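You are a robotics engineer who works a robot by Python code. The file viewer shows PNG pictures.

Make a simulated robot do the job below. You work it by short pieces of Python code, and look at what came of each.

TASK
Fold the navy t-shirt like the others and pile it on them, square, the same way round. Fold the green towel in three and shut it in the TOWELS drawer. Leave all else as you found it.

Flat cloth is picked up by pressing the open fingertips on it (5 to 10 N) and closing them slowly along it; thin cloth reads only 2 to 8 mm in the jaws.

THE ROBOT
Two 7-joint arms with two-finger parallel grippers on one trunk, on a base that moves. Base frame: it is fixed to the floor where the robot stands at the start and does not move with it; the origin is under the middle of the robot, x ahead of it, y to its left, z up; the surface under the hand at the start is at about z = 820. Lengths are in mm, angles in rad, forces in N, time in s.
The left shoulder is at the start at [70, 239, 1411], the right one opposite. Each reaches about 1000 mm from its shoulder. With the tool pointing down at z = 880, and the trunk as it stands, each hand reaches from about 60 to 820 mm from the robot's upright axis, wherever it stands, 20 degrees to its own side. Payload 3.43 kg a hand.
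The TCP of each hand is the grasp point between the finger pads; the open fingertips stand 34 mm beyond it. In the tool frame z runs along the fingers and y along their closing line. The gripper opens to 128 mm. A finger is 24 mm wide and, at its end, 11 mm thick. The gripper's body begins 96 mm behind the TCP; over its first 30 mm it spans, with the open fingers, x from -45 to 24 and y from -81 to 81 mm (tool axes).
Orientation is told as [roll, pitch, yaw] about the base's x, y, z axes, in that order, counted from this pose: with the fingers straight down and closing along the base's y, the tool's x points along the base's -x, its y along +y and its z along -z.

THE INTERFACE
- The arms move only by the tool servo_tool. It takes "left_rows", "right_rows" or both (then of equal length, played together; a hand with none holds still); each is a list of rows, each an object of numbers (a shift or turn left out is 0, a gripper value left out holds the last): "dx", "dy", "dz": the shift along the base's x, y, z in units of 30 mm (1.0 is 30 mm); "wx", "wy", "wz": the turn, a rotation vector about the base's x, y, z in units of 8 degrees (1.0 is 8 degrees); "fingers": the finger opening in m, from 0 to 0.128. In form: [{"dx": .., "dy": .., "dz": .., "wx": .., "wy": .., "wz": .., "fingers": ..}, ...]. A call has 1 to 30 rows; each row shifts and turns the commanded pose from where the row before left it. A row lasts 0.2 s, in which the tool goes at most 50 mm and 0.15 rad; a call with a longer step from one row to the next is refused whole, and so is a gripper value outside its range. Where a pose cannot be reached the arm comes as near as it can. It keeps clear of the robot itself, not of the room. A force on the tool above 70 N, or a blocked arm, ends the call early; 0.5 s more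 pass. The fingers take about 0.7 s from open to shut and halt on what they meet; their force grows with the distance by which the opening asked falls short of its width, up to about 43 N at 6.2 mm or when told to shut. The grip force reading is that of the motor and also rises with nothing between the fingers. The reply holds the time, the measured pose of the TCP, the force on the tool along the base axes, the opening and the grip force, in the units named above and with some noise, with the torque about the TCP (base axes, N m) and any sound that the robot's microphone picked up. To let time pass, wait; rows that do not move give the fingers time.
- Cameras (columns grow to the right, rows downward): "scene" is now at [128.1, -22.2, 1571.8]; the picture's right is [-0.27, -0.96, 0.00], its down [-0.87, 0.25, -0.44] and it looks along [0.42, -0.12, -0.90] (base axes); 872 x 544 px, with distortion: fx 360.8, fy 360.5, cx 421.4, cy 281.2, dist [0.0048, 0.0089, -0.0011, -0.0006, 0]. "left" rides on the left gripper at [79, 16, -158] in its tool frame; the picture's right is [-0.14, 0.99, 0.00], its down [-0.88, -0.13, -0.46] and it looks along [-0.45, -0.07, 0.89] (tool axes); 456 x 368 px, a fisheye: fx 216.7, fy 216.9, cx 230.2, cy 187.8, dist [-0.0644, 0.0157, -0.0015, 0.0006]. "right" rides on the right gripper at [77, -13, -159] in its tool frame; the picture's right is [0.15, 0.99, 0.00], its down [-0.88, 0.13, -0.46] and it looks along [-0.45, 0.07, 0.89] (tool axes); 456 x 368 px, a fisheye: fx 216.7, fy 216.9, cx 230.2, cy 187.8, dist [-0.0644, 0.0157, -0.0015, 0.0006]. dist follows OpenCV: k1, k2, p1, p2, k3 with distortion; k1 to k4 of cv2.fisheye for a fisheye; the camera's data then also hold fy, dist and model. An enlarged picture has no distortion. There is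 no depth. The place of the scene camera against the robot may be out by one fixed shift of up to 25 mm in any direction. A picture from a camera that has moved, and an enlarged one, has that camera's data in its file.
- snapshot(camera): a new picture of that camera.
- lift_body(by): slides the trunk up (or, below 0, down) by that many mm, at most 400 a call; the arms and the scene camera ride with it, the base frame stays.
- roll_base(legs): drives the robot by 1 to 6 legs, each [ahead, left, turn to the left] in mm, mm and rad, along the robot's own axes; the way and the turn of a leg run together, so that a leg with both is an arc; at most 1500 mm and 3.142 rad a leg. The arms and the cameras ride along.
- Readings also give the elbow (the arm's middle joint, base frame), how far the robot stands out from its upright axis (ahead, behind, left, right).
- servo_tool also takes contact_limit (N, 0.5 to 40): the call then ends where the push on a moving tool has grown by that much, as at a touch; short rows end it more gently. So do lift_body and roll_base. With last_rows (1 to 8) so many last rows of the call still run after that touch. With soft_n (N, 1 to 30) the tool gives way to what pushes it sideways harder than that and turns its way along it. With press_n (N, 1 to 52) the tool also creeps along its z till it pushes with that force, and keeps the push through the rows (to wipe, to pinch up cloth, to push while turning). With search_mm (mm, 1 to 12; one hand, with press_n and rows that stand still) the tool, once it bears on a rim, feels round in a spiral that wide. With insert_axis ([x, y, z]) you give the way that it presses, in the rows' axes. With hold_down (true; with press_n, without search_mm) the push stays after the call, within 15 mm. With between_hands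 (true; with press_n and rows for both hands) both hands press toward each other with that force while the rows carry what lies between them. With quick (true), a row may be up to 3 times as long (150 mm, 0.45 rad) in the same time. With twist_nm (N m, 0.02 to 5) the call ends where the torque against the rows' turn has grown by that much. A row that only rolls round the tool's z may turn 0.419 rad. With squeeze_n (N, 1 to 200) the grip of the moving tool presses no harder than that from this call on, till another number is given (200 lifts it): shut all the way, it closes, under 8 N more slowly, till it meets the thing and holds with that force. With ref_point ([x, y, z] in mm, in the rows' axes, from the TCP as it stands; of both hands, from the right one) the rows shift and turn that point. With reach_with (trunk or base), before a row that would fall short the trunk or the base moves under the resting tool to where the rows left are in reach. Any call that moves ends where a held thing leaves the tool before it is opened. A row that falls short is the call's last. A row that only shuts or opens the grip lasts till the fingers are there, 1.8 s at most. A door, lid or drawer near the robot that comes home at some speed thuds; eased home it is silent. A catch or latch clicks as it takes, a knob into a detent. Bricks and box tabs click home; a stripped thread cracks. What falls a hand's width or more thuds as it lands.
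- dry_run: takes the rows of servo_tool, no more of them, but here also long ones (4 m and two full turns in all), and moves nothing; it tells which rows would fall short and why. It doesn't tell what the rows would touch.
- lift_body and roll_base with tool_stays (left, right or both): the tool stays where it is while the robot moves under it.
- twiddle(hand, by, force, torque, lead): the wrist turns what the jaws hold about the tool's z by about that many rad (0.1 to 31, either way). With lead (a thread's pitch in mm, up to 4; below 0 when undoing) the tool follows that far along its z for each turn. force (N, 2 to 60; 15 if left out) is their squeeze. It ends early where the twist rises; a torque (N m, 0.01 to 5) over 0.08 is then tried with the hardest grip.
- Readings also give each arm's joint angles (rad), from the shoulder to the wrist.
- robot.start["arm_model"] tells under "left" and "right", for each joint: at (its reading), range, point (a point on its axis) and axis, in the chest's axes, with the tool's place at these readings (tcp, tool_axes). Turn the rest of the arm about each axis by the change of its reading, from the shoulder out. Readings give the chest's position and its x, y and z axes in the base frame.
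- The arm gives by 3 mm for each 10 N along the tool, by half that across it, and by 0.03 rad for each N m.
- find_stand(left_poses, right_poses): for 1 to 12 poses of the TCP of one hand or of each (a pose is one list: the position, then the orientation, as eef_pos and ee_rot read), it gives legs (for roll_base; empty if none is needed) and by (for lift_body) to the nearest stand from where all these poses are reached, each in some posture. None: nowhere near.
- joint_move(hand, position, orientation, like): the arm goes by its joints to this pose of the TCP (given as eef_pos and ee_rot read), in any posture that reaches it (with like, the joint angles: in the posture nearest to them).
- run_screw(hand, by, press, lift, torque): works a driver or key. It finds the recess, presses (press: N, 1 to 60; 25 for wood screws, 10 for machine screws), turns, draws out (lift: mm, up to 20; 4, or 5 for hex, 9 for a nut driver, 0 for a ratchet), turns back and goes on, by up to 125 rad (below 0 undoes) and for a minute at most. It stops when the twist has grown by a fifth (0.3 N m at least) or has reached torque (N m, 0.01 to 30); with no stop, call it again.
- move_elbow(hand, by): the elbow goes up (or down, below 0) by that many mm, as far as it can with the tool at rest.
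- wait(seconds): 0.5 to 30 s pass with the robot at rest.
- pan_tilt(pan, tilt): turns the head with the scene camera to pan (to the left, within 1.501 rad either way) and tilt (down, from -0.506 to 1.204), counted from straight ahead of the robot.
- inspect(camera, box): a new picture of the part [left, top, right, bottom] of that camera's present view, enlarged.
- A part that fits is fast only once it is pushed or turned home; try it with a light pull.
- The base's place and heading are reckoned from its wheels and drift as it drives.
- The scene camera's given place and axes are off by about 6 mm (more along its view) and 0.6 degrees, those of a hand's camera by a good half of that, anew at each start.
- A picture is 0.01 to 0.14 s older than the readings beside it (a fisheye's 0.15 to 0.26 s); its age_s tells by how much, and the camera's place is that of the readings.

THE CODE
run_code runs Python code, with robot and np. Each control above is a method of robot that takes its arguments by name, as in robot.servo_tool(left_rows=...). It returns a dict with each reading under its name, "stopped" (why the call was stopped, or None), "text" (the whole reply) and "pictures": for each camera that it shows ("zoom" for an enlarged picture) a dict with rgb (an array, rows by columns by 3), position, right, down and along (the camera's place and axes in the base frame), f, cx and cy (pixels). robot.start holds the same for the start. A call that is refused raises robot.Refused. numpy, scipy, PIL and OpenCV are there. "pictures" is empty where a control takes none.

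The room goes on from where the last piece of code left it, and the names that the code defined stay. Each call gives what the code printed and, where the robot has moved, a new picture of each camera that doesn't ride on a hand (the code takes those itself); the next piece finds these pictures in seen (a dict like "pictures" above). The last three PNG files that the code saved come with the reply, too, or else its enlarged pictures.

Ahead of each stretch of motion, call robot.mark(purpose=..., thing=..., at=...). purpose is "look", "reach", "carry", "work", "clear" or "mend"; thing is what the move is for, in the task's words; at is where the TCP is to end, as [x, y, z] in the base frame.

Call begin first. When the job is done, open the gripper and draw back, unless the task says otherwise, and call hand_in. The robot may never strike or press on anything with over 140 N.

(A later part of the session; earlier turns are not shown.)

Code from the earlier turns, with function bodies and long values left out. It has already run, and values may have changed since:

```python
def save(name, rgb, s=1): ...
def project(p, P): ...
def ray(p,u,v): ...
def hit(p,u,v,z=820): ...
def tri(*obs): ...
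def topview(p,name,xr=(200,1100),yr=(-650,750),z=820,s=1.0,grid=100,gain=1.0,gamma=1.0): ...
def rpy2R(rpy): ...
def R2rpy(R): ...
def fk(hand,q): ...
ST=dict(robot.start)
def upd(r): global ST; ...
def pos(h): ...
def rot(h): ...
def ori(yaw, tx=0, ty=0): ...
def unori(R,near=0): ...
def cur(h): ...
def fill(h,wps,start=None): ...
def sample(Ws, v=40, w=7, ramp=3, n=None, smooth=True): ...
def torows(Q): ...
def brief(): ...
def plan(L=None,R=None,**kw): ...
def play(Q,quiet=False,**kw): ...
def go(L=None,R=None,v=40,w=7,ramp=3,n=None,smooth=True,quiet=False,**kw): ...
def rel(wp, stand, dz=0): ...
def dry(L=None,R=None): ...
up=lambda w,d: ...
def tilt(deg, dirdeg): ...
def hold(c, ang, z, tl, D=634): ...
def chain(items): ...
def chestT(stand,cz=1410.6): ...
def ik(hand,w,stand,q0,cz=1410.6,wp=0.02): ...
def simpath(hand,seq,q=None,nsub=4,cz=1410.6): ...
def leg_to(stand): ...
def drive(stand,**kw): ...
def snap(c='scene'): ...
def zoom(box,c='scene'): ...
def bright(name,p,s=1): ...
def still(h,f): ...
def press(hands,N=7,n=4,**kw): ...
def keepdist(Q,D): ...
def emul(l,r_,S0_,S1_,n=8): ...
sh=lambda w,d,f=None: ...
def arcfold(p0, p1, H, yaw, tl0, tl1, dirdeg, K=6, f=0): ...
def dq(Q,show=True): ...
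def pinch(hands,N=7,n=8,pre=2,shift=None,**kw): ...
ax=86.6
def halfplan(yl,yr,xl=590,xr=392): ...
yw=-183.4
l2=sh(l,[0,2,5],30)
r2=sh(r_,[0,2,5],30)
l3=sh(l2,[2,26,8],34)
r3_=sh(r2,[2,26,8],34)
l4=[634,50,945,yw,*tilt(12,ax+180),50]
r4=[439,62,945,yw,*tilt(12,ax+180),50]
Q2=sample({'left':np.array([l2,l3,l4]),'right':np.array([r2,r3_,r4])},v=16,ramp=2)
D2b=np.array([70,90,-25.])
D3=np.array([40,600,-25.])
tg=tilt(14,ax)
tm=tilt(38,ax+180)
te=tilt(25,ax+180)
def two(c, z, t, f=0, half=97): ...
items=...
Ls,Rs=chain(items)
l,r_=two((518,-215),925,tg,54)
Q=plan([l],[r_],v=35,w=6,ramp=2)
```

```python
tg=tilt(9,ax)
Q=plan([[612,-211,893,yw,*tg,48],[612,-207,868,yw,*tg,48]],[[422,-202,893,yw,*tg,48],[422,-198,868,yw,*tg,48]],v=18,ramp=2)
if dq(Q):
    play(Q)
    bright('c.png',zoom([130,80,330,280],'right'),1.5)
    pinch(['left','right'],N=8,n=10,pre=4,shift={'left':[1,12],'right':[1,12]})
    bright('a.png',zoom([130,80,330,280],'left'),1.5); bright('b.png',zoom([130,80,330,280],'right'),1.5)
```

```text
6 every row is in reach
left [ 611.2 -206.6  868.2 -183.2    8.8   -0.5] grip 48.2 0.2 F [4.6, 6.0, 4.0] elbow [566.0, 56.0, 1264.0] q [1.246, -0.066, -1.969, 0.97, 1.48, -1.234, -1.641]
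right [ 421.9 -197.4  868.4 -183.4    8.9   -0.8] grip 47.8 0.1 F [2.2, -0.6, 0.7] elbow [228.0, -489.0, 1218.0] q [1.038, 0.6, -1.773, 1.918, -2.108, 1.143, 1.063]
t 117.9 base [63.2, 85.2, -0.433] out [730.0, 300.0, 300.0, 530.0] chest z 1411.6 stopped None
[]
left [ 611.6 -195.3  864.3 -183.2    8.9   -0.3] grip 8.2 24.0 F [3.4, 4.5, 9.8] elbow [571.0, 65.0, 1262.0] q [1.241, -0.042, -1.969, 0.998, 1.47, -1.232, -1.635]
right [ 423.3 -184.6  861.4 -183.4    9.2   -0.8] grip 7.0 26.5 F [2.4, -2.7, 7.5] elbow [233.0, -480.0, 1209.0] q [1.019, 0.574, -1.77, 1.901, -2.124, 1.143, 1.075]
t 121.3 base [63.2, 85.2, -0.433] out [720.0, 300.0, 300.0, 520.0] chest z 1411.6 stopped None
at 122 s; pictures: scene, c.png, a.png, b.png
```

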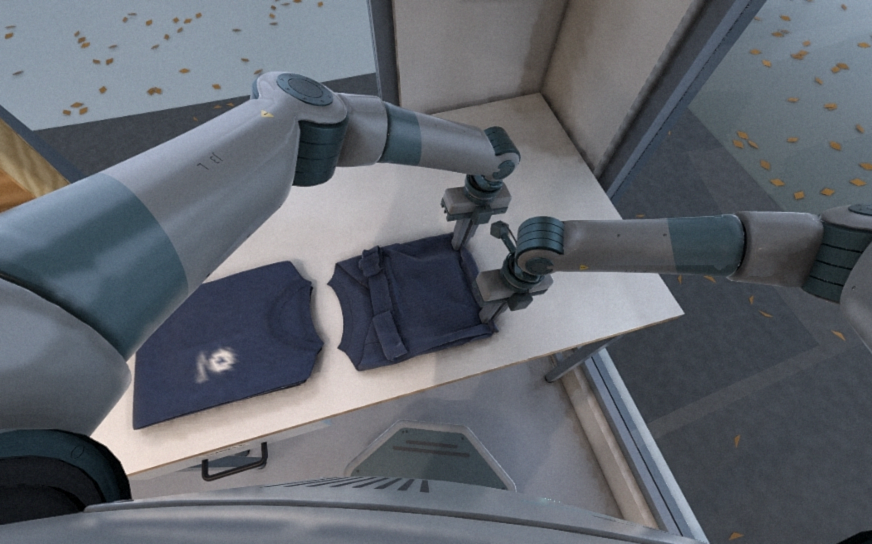

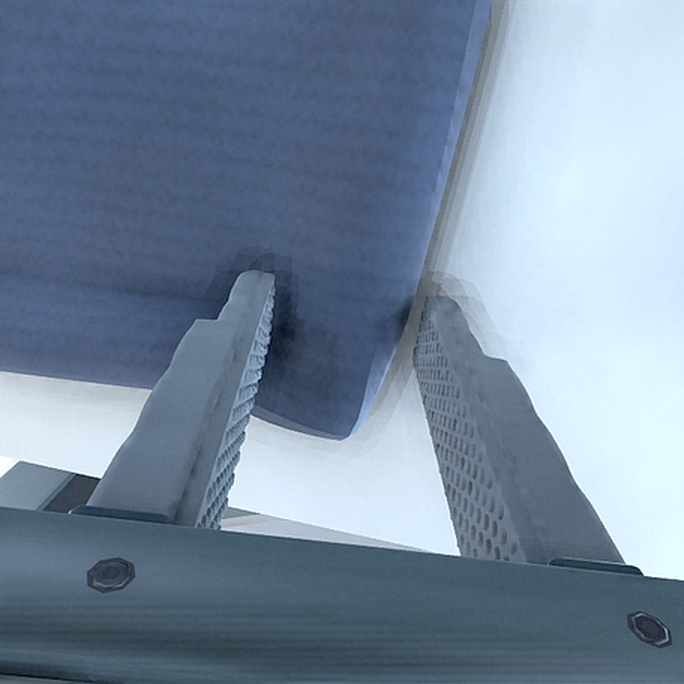

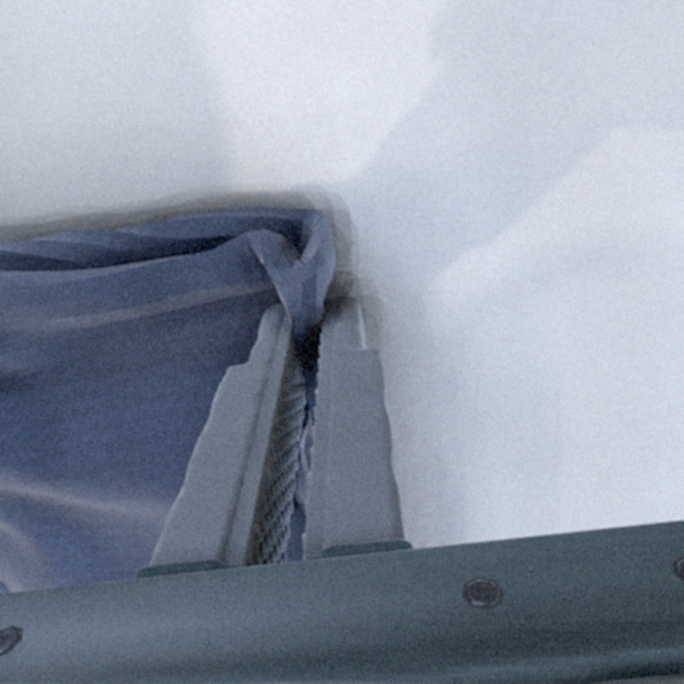

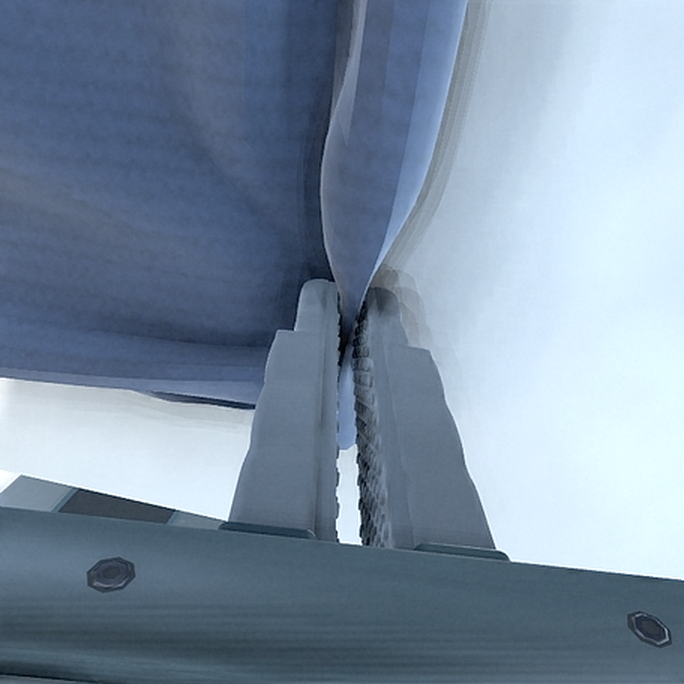

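```python
b=ST['robot x, y, heading']; Dn=np.array([b[0],b[1],np.degrees(b[2])])
tm=tilt(30,ax+180); te=tilt(22,ax+180)
for y3 in (520,560):
    D3=np.array([45,y3,Dn[2]]); dy=y3-Dn[1]
    items=[(two((522,-200),960,tilt(4,ax),0,95),Dn),(two((540,-225),1110,tilt(10,ax+180),0,95),Dn),(two((565,165-dy),1262,tm,0,95),Dn),
       (two((548,250),1150,tm,0,95),D3),(two((555,390),1010,tm,0,95),D3),(two((562,530),895,te,0,95),D3),(two((562,570),940,te,0,95),D3)]
    Ls,Rs=chain(items); dry(Ls,Rs)
robot.mark(purpose='carry',thing='navy t-shirt',at=[657,520,895])
w0=two((518,-191),900,tilt(8,ax),0,95); w1=two((522,-198),985,tilt(3,ax),0,96)
Q=plan([w0[0],w1[0]],[w0[1],w1[1]],v=20,w=4,ramp=2)
play(Q)
La=snap('left');Ra=snap('right');bright('a.png',La,2);bright('b.png',Ra,2); bright('c.png',zoom([310,180,560,390]))
```

```text
right hand would fall short: row 6, 7 (row 6: the arm would meet the robot's body; short by 11.0 mm and 0.017 rad; no clear posture reaches the last pose from here; it does with the base 71.0 mm ahead and 71.0 to the left; it does with the tool turned by [0.262, -0.017, 0.0] rad about the base axes; with reach_with the robot looks for a place from which the rows are in reach)
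every row is in reach
left [ 619.  -202.2  982.  -183.4    3.2   -0.2] grip 7.4 20.6 F [4.4, 5.6, 2.5] elbow [615.0, 105.0, 1338.0] q [1.421, 0.087, -1.878, 1.304, 1.503, -1.278, -1.52]
right [ 426.1 -191.5  981.8 -183.4    2.9    0.3] grip 6.9 25.7 F [2.5, 0.2, -0.5] elbow [264.0, -494.0, 1274.0] q [1.208, 0.574, -1.709, 2.117, -1.986, 1.408, 1.22]
t 125.6 base [63.2, 85.2, -0.433] out [730.0, 300.0, 320.0, 520.0] chest z 1411.3 stopped None
at 126 s; pictures: scene, a.png, b.png, c.png
```

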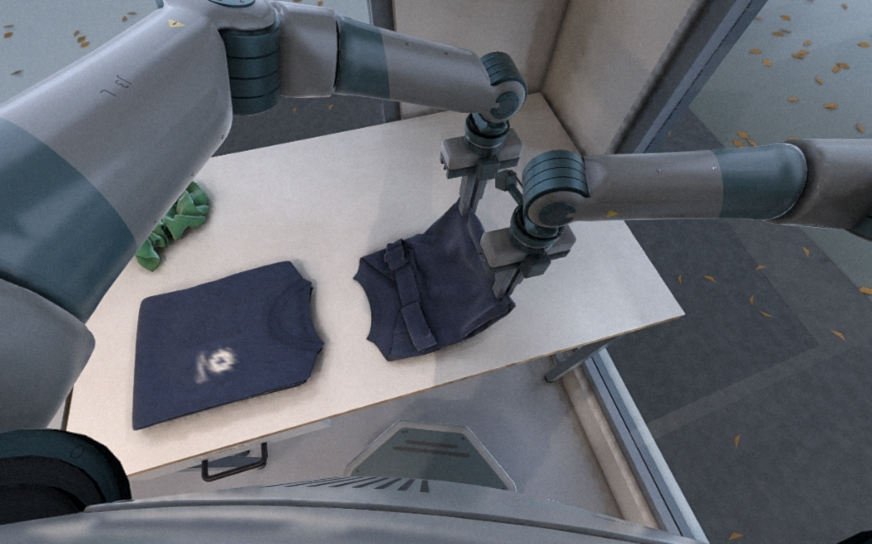

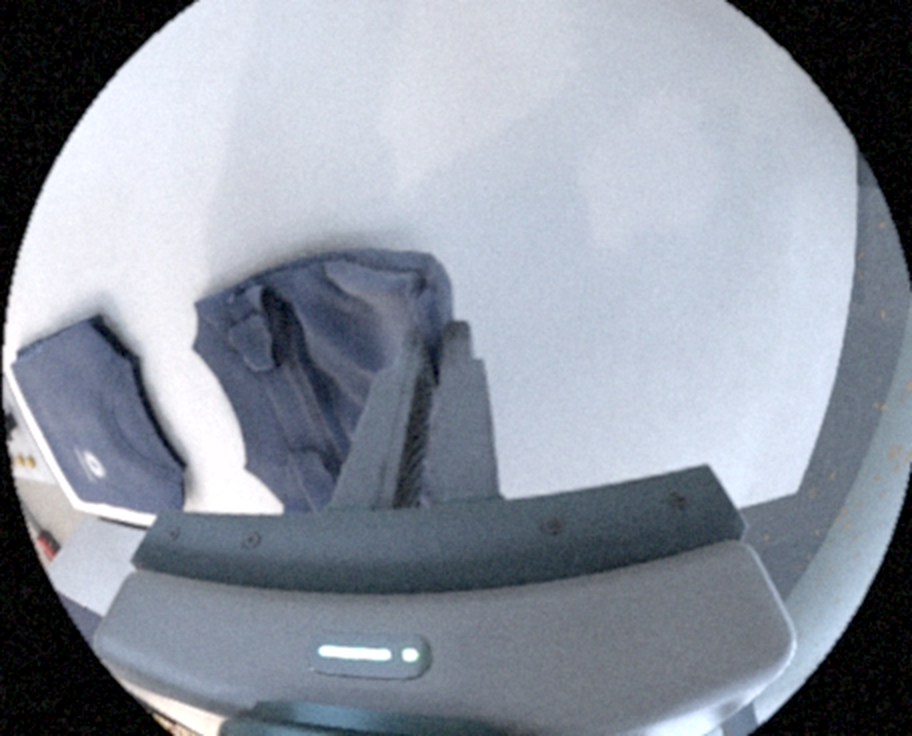

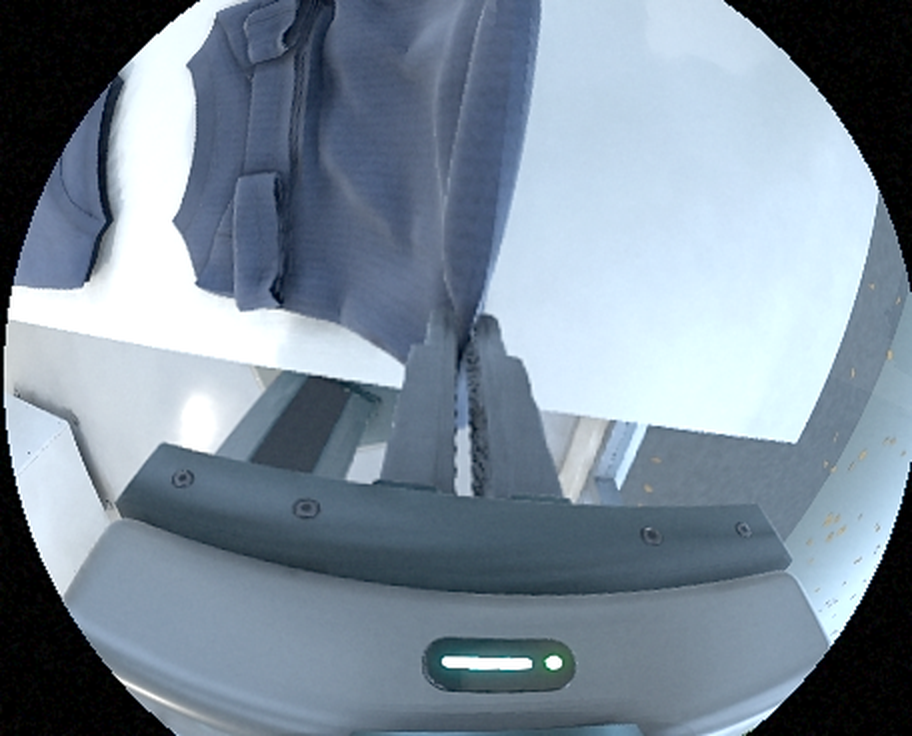

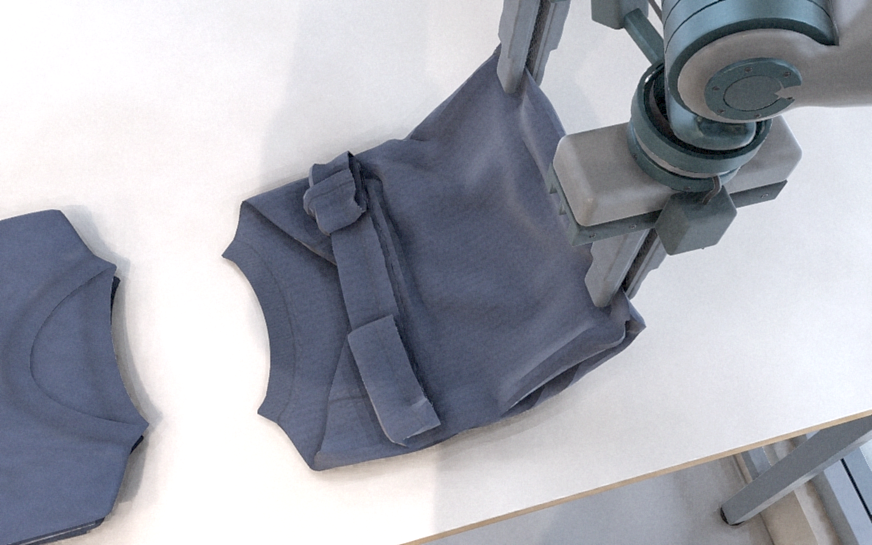

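```python
D3=np.array([45,575,Dn[2]])
w2=two((542,-240),1120,tilt(12,ax+180),0,96); w3=two((563,-322),1268,tm,0,96)
Q=plan([w2[0],w3[0]],[w2[1],w3[1]],v=26,w=4,ramp=3)
if dq(Q):
    play(Q)
    La=snap('left');Ra=snap('right');bright('a.png',La,2);bright('b.png',Ra,2); Zs=zoom([380,120,700,380]); bright('c.png',Zs)
```

```text
16 every row is in reach
left [ 658.7 -328.  1268.  -183.4  -30.     1.5] grip 7.4 19.9 F [4.2, 4.2, 2.4] elbow [630.0, 130.0, 1448.0] q [1.653, 0.157, -1.527, 1.311, 1.651, -1.119, -1.62]
right [ 466.9 -316.6 1267.6 -183.2  -30.2    1.5] grip 6.7 25.6 F [2.4, -0.6, -0.4] elbow [288.0, -462.0, 1577.0] q [2.032, 0.469, -1.955, 2.103, -1.51, 1.717, 1.159]
t 129.8 base [63.2, 85.3, -0.433] out [780.0, 300.0, 340.0, 480.0] chest z 1411.6 stopped None
at 131 s; pictures: scene, a.png, b.png, c.png
```

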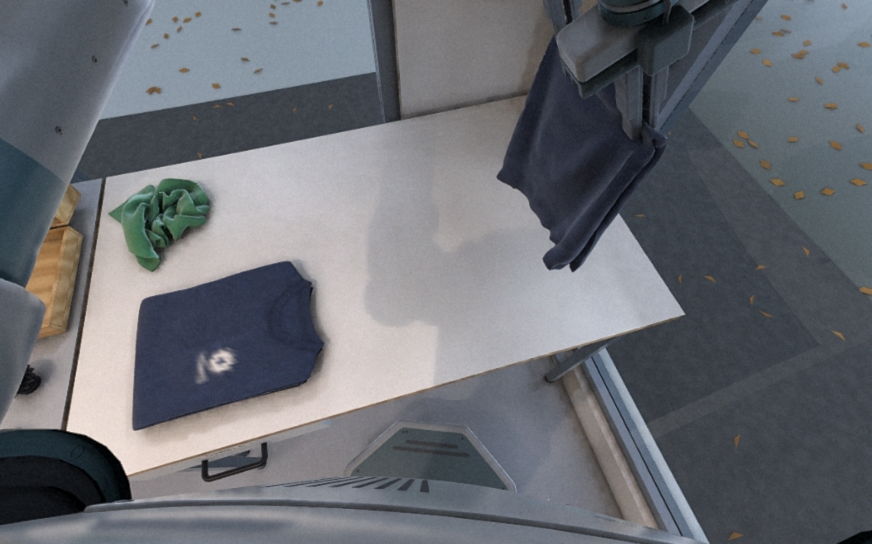

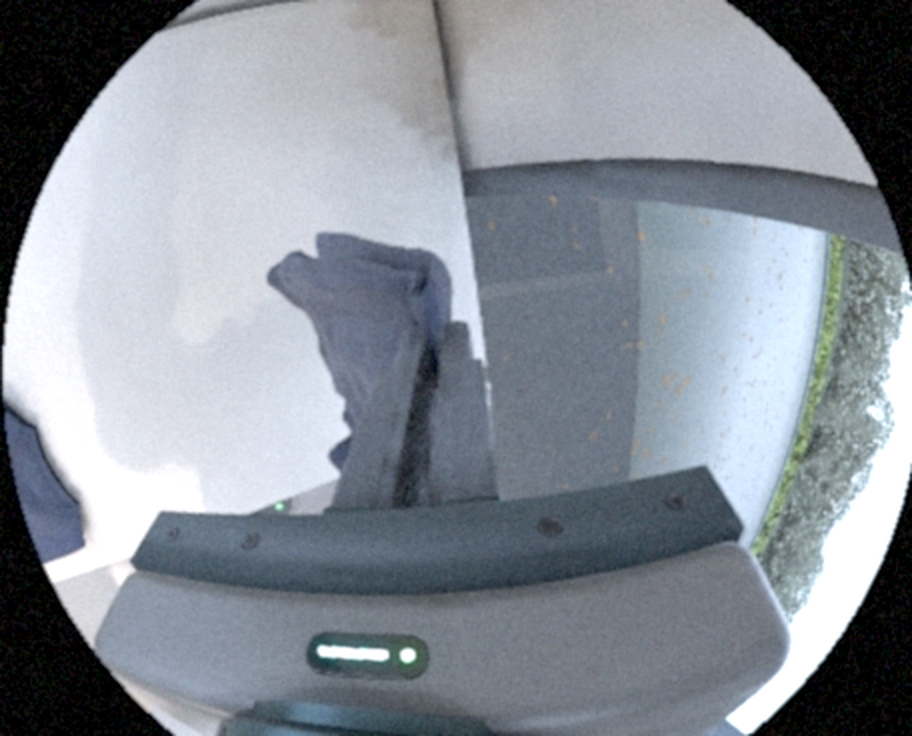

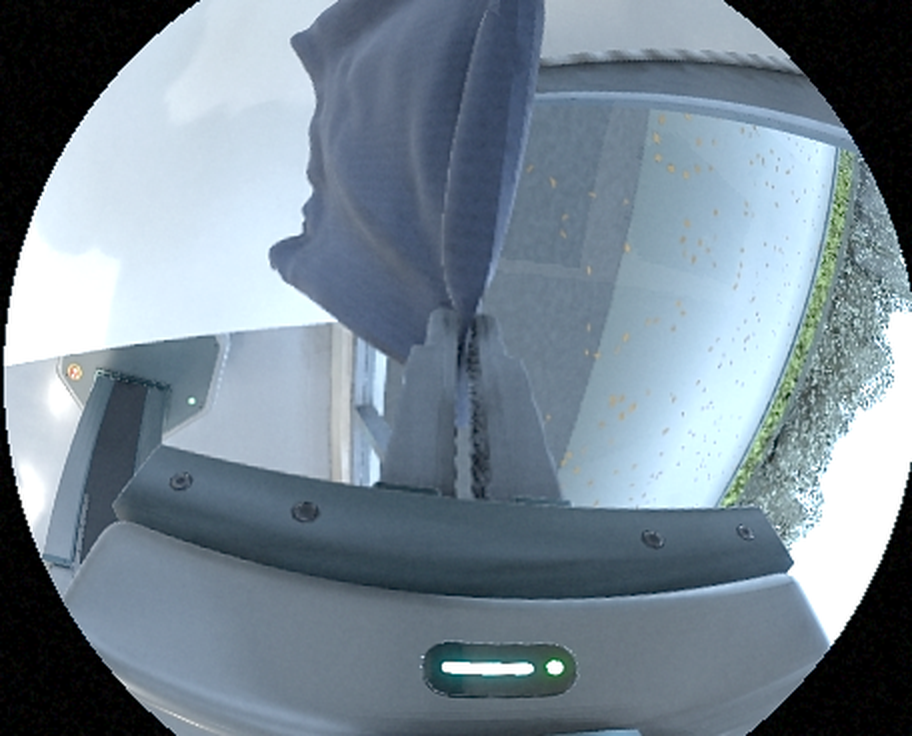

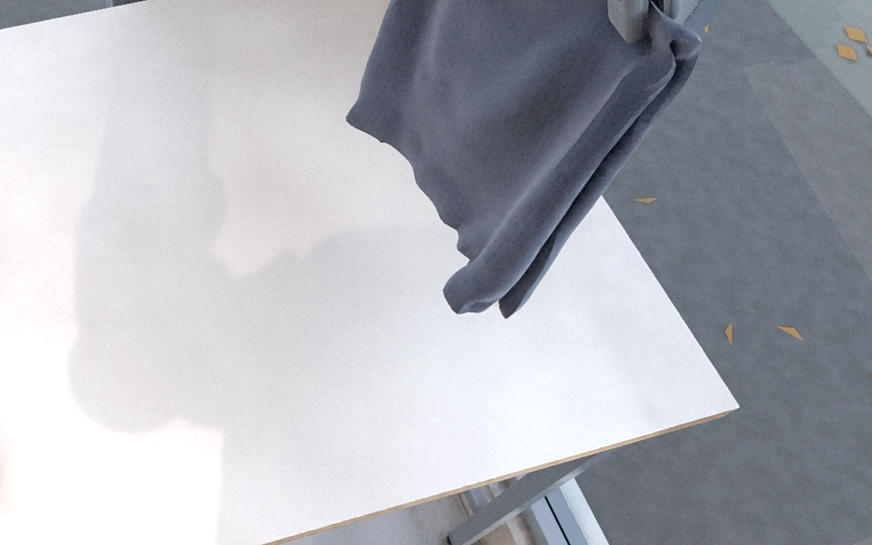

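```python
D3=np.array([38,570,Dn[2]])
drive(D3)
La=snap('left');Ra=snap('right');S8=snap()
topview(La,'a.png',gain=1.2,gamma=0.7,xr=(300,800),yr=(0,700),grid=50,s=1.6,z=845)
topview(Ra,'b.png',gain=1.2,gamma=0.7,xr=(300,800),yr=(0,700),grid=50,s=1.6,z=845)
topview(S8,'c.png',gain=1.2,gamma=0.7,xr=(300,800),yr=(0,700),grid=50,s=1.6,z=845)
```

```text
leg [-226.25241222416003, 429.39373069800257, 0.0]
left [ 632.6  151.3 1267.7 -183.4  -30.3    1.8] grip 7.2 20.5 F [4.0, 4.1, 2.6] elbow [606.0, 610.0, 1447.0] q [1.651, 0.159, -1.524, 1.311, 1.653, -1.117, -1.621]
right [ 440.7  163.1 1267.4 -183.4  -30.1    1.7] grip 6.7 25.9 F [2.2, -0.9, 0.1] elbow [261.0, 19.0, 1577.0] q [2.03, 0.469, -1.955, 2.103, -1.51, 1.717, 1.159]
t 135.2 base [37.9, 566.2, -0.433] out [780.0, 300.0, 350.0, 480.0] chest z 1411.6 stopped None
at 136 s; pictures: scene, a.png, b.png, c.png
```

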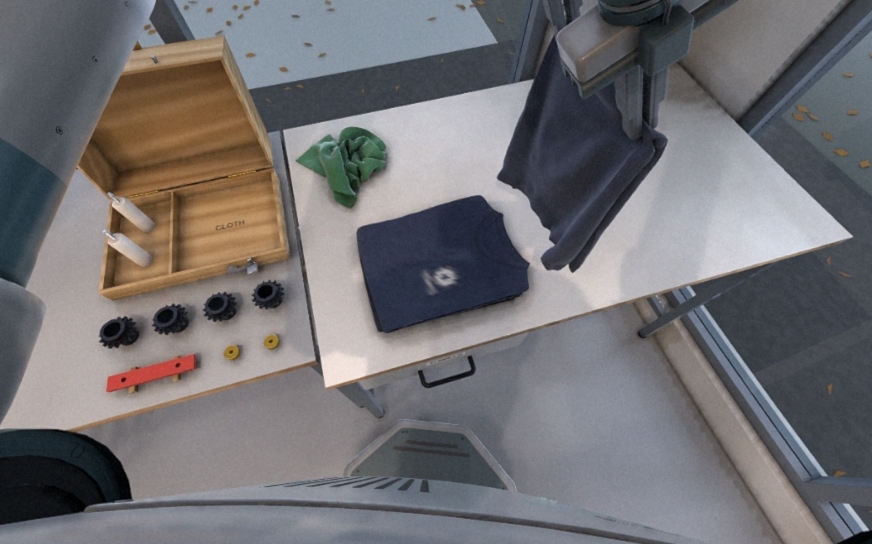

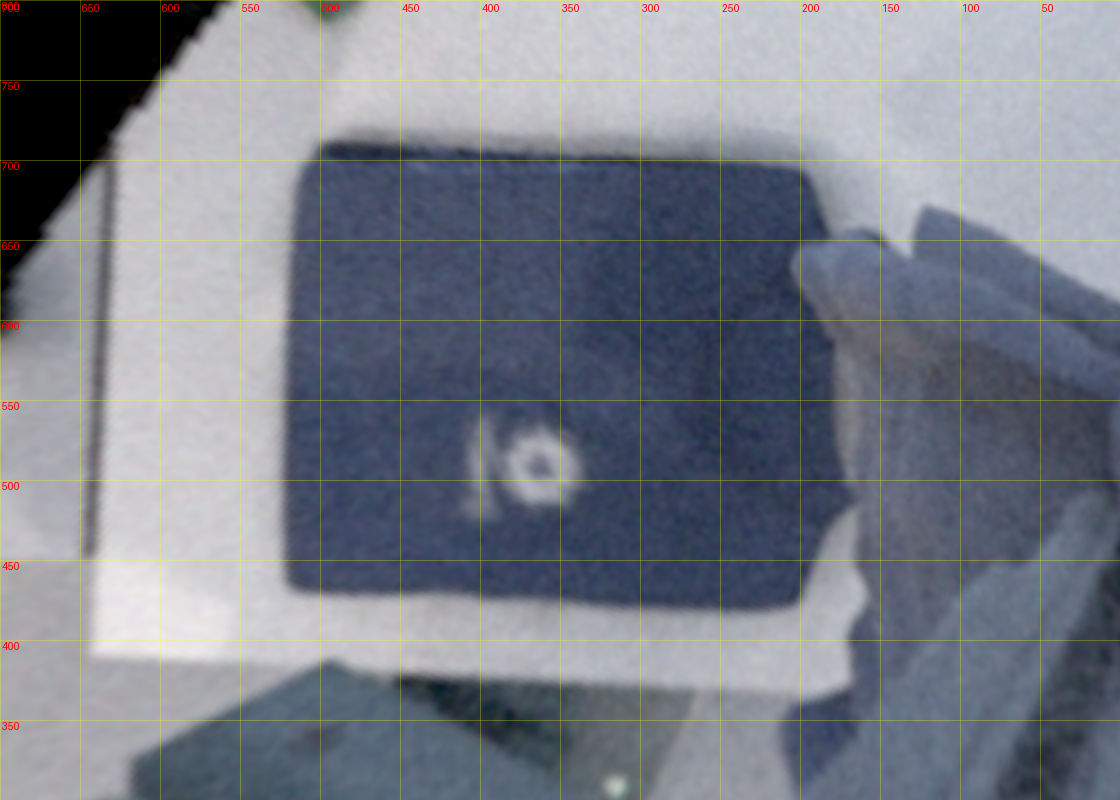

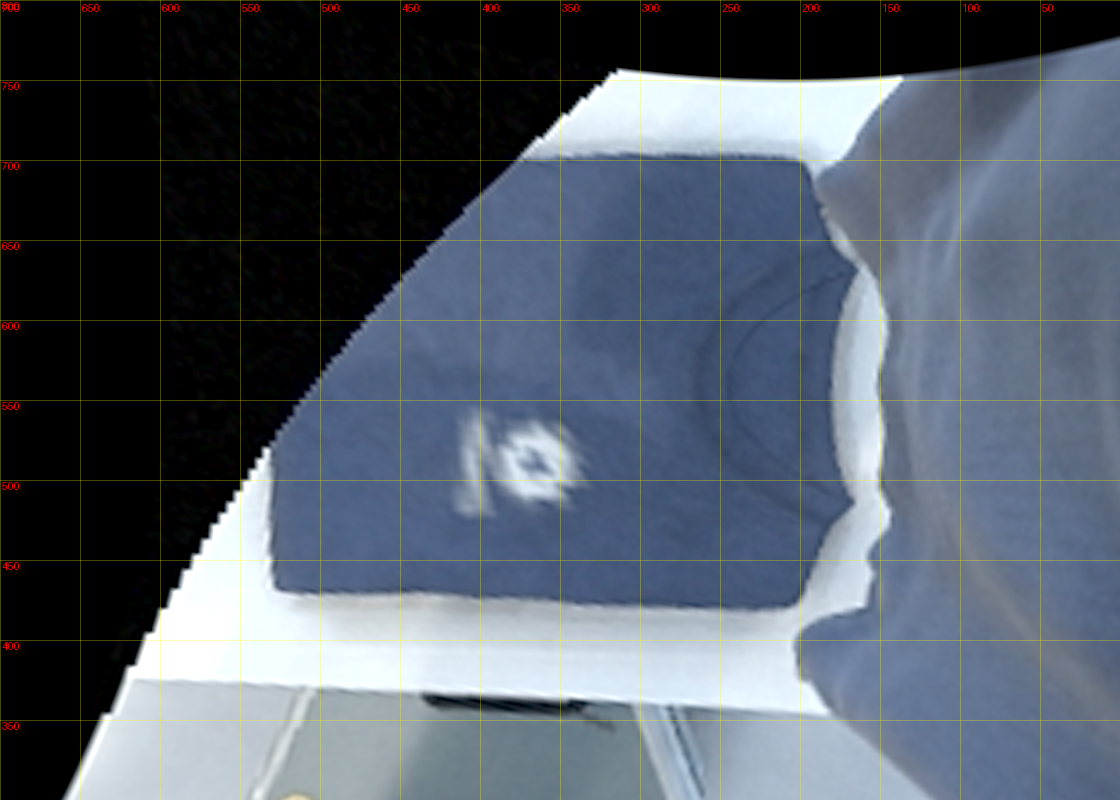

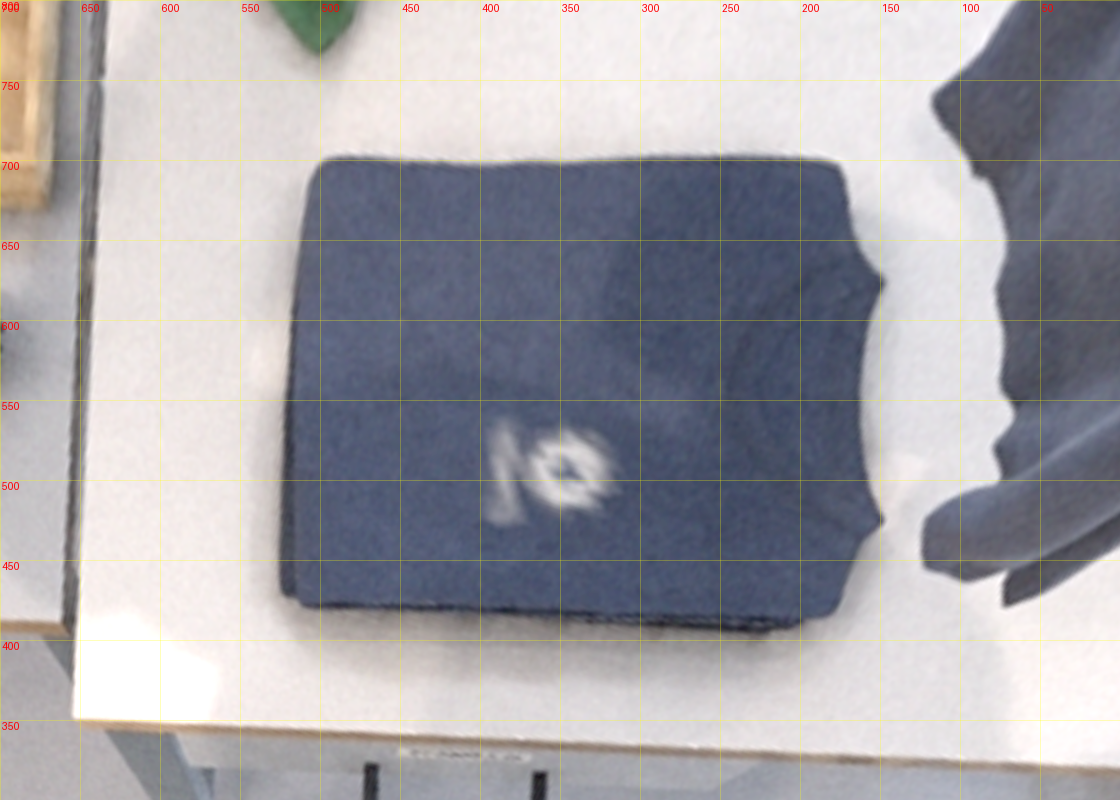

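```python
ax=88.3; yw=-181.7
def tipway(x,y,z,tl):
    t=tilt(tl,ax+180); d=ori(yw,*t)[:,2]*34
    return two((x-d[0],y-d[1]),z-d[2],t,0,96)
Wp=[tipway(558,143,1205,30),tipway(560,170,1155,30),tipway(561,230,1098,30),tipway(563,360,980,28),tipway(565,490,868,24)]
Q=plan([w[0] for w in Wp],[w[1] for w in Wp],v=24,w=4,ramp=3)
if dq(Q):
    play(Q)
    La=snap('left');Ra=snap('right');S8=snap()
    bright('a.png',La,2);bright('b.png',Ra,2)
    topview(S8,'c.png',gain=1.2,gamma=0.7,xr=(300,800),yr=(0,700),grid=50,s=1.6,z=860)
```

```text
25 every row is in reach
left [ 661.9  500.8  903.6 -181.9  -24.8    0.5] grip 8.3 24.1 F [3.8, 0.6, 12.4] elbow [589.0, 890.0, 1279.0] q [1.169, 0.794, -1.789, 1.677, 1.304, -0.691, -1.808]
right [ 470.2  507.7  901.2 -181.7  -24.9    0.6] grip 7.5 28.5 F [2.1, -4.0, 7.1] elbow [403.0, 306.0, 1254.0] q [1.206, -0.298, -2.051, 1.44, -1.936, 1.614, 1.494]
t 142.9 base [37.9, 566.0, -0.434] out [660.0, 300.0, 600.0, 310.0] chest z 1411.3 stopped None
at 143 s; pictures: scene, a.png, b.png, c.png
```

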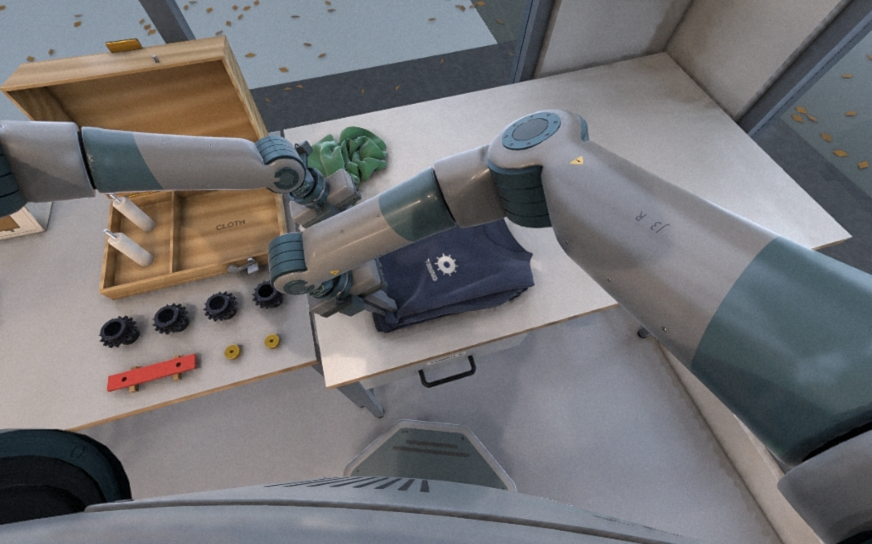

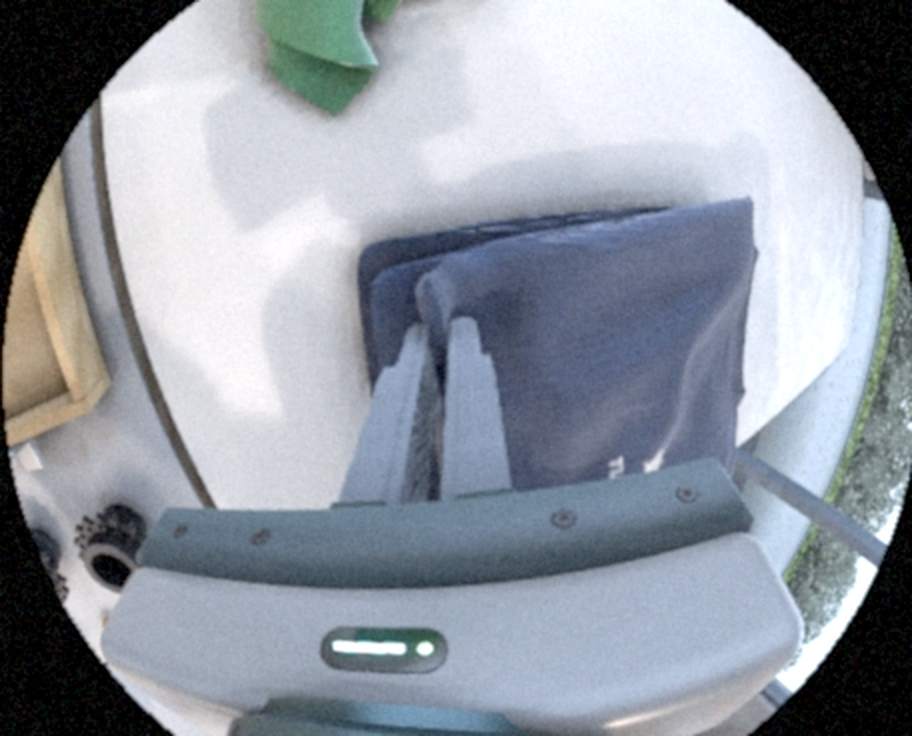

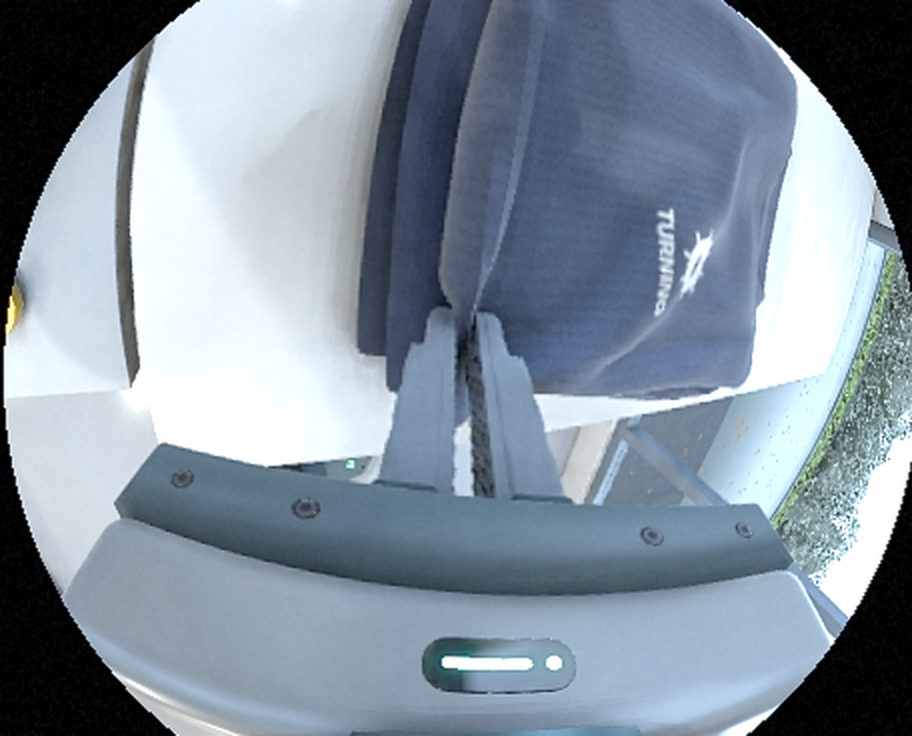

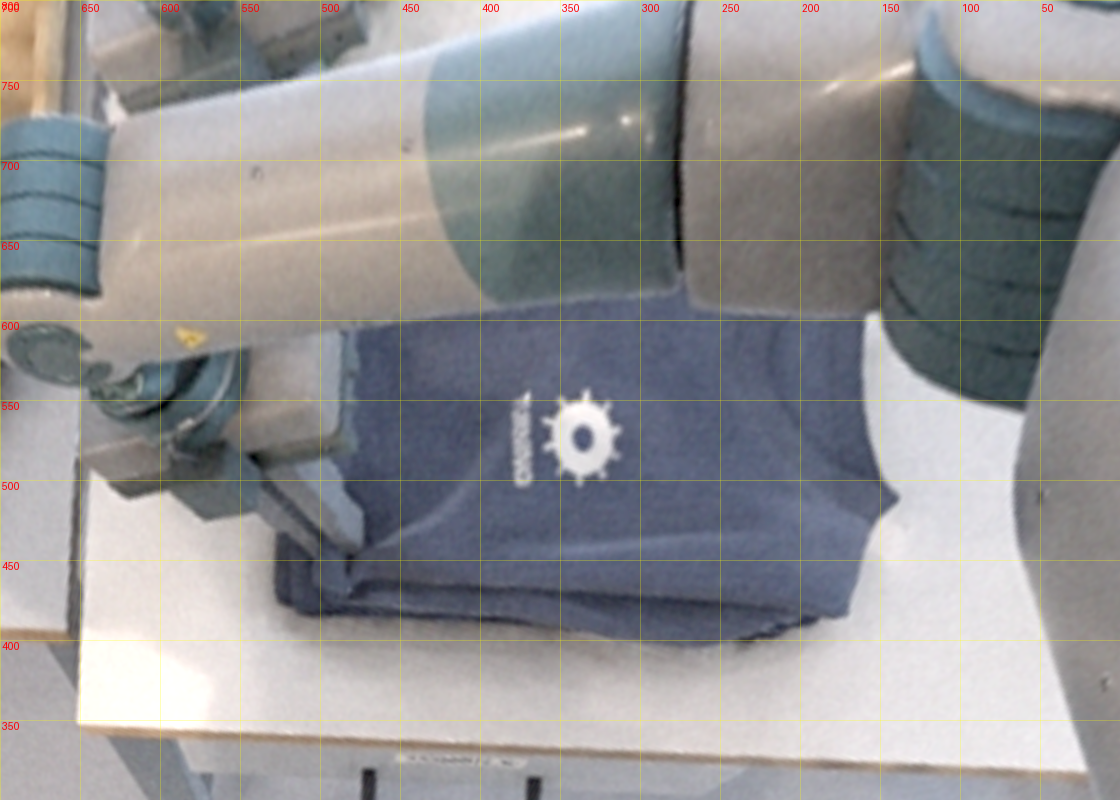

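```python
topview(La,'a.png',gain=1.2,gamma=0.7,xr=(350,780),yr=(100,600),grid=50,s=2,z=862)
topview(Ra,'b.png',gain=1.2,gamma=0.7,xr=(350,780),yr=(100,600),grid=50,s=2,z=862)
bright('c.png',zoom([350,210,550,345]),1.4)
```

```text
at 143 s; pictures: a.png, b.png, c.png
```

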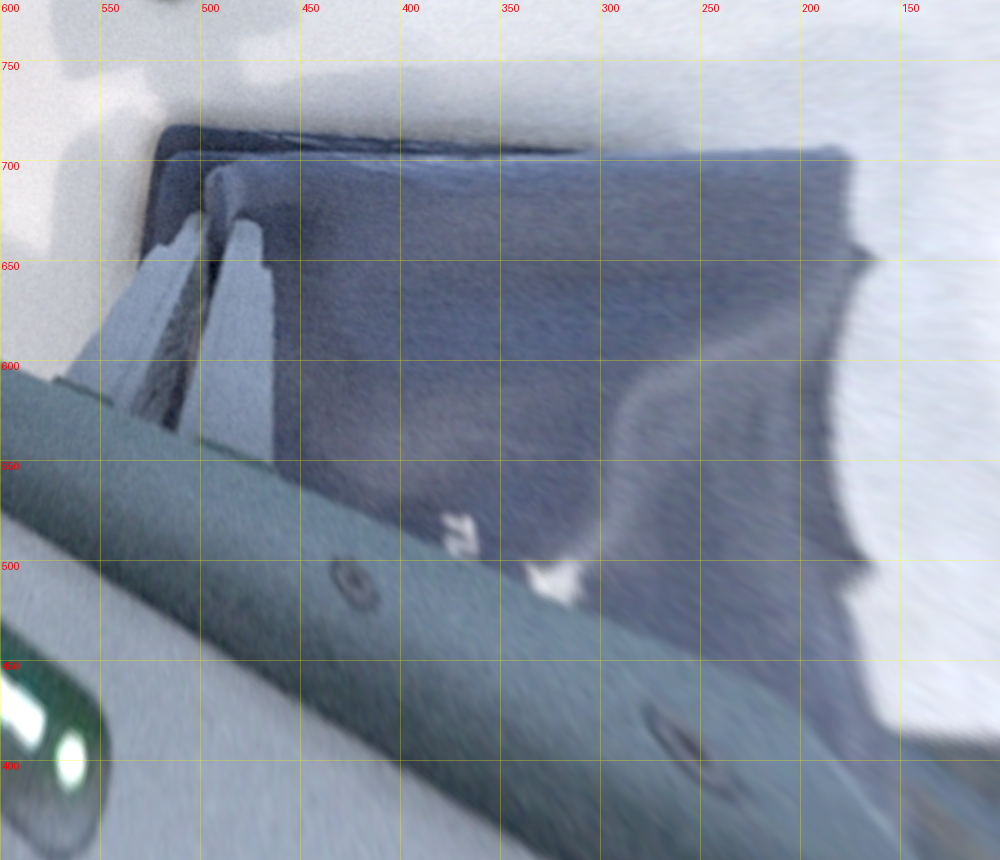

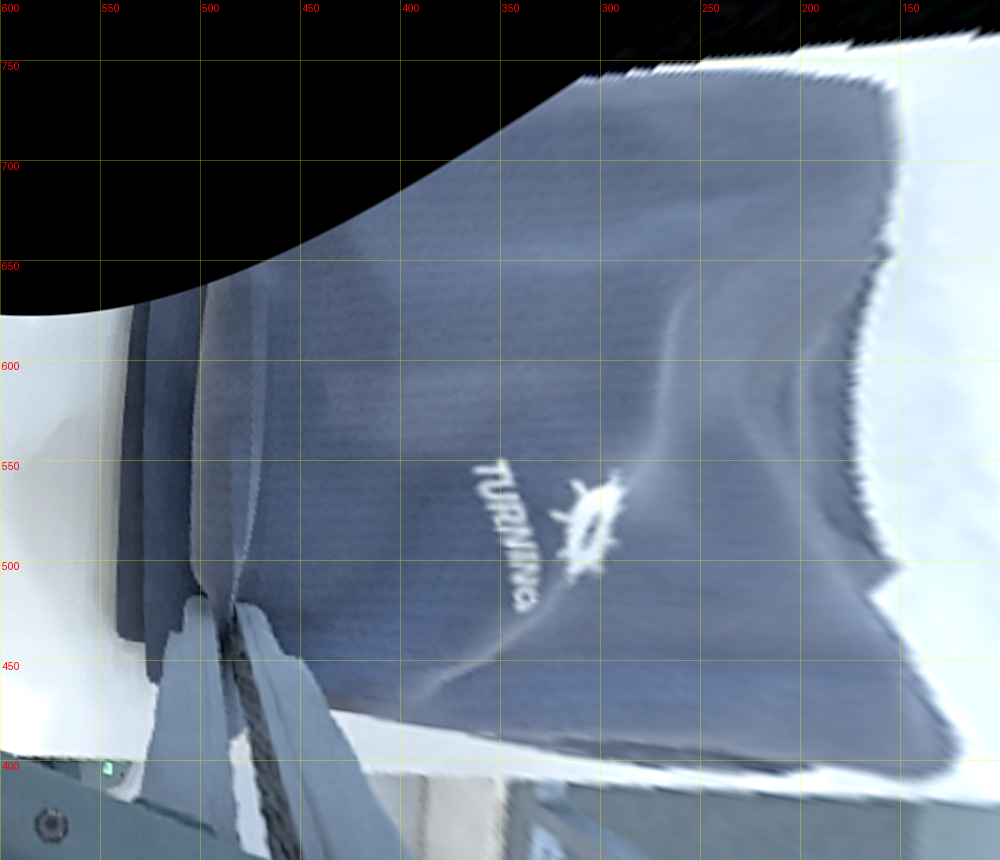

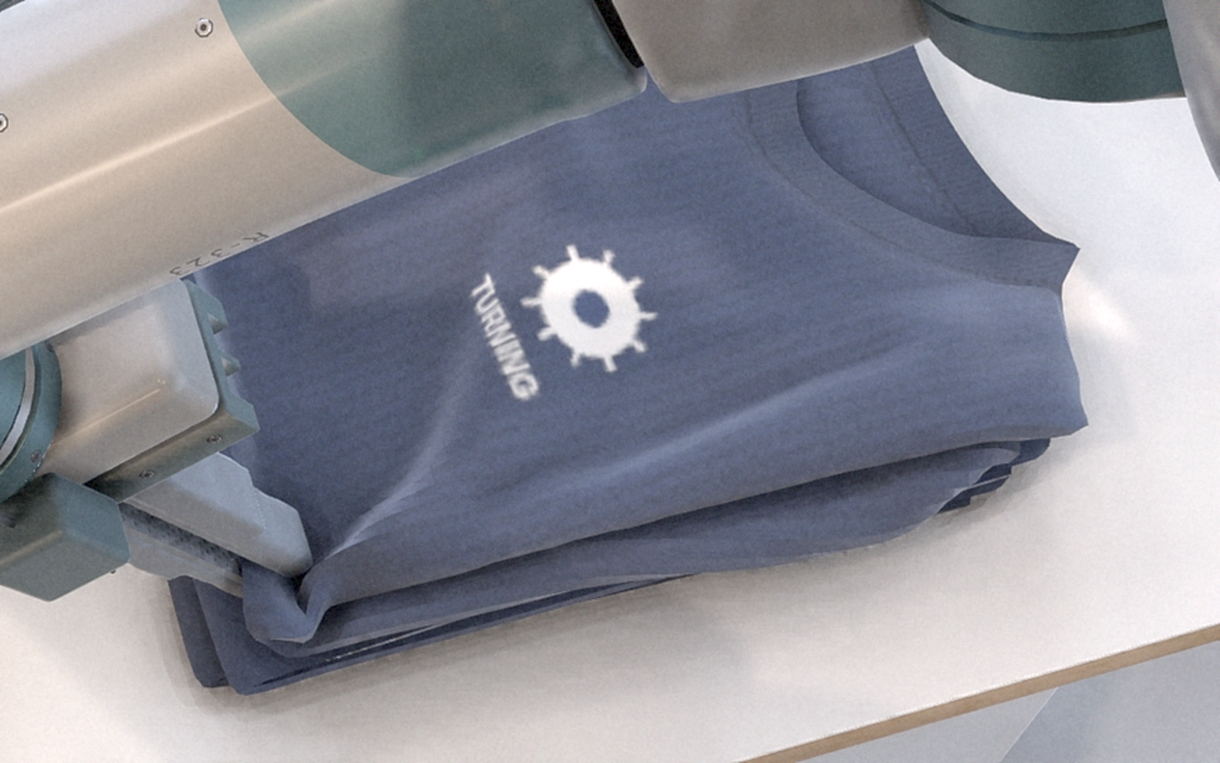

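```python
print('logo',tri((S8,446,264.5),(Ra,348,132)),'corner near',tri((S8,533,286),(Ra,374,192)))
l=cur('left');r_=cur('right')
l1=sh(l,[0,7,6],0); r1=sh(r_,[0,6,6],0)
l2=sh(l1,[0,2,5],28); r2=sh(r1,[0,2,5],28)
l3=sh(l2,[1,28,6],32); r3_=sh(r2,[1,28,6],32)
l4=[662,540,975,yw,*tilt(10,ax+180),50]; r4=[472,540,975,yw,*tilt(10,ax+180),50]
Q={'left':np.array([l,(l+l1)/2,l1,l2,l2,l2]),'right':np.array([r_,(r_+r1)/2,r1,r2,r2,r2])}
Q2=sample({'left':np.array([l2,l3,l4]),'right':np.array([r2,r3_,r4])},v=15,ramp=2)
Q={h:np.vstack([Q[h],Q2[h][1:]]) for h in Q}
if dq(Q):
    robot.mark(purpose='clear',thing='navy t-shirt',at=l4[:3])
    play(Q)
    La=snap('left');Ra=snap('right');bright('a.png',La,2);bright('b.png',Ra,2);bright('c.png',zoom([340,190,560,345]),1.4)
```

```text
logo (array([517.3, 341. , 883.4]), [3.3, 3.3]) corner near (array([409.1, 183.7, 886.6]), [6.0, 6.0])
13 every row is in reach
left [ 660.9  540.5  970.6 -181.7   -9.1    0.4] grip 49.9 0.1 F [4.6, 5.0, 2.8] elbow [605.0, 886.0, 1336.0] q [1.358, 0.803, -1.84, 1.808, 1.33, -1.044, -1.676]
right [ 470.9  539.3  973.3 -181.6   -9.4    0.4] grip 50.2 0.1 F [2.0, -0.2, -0.1] elbow [409.0, 254.0, 1286.0] q [1.285, -0.183, -1.862, 1.662, -1.89, 1.532, 1.517]
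t 147.0 base [37.9, 566.1, -0.433] out [660.0, 300.0, 610.0, 310.0] chest z 1411.5 stopped None
at 147 s; pictures: scene, a.png, b.png, c.png
```

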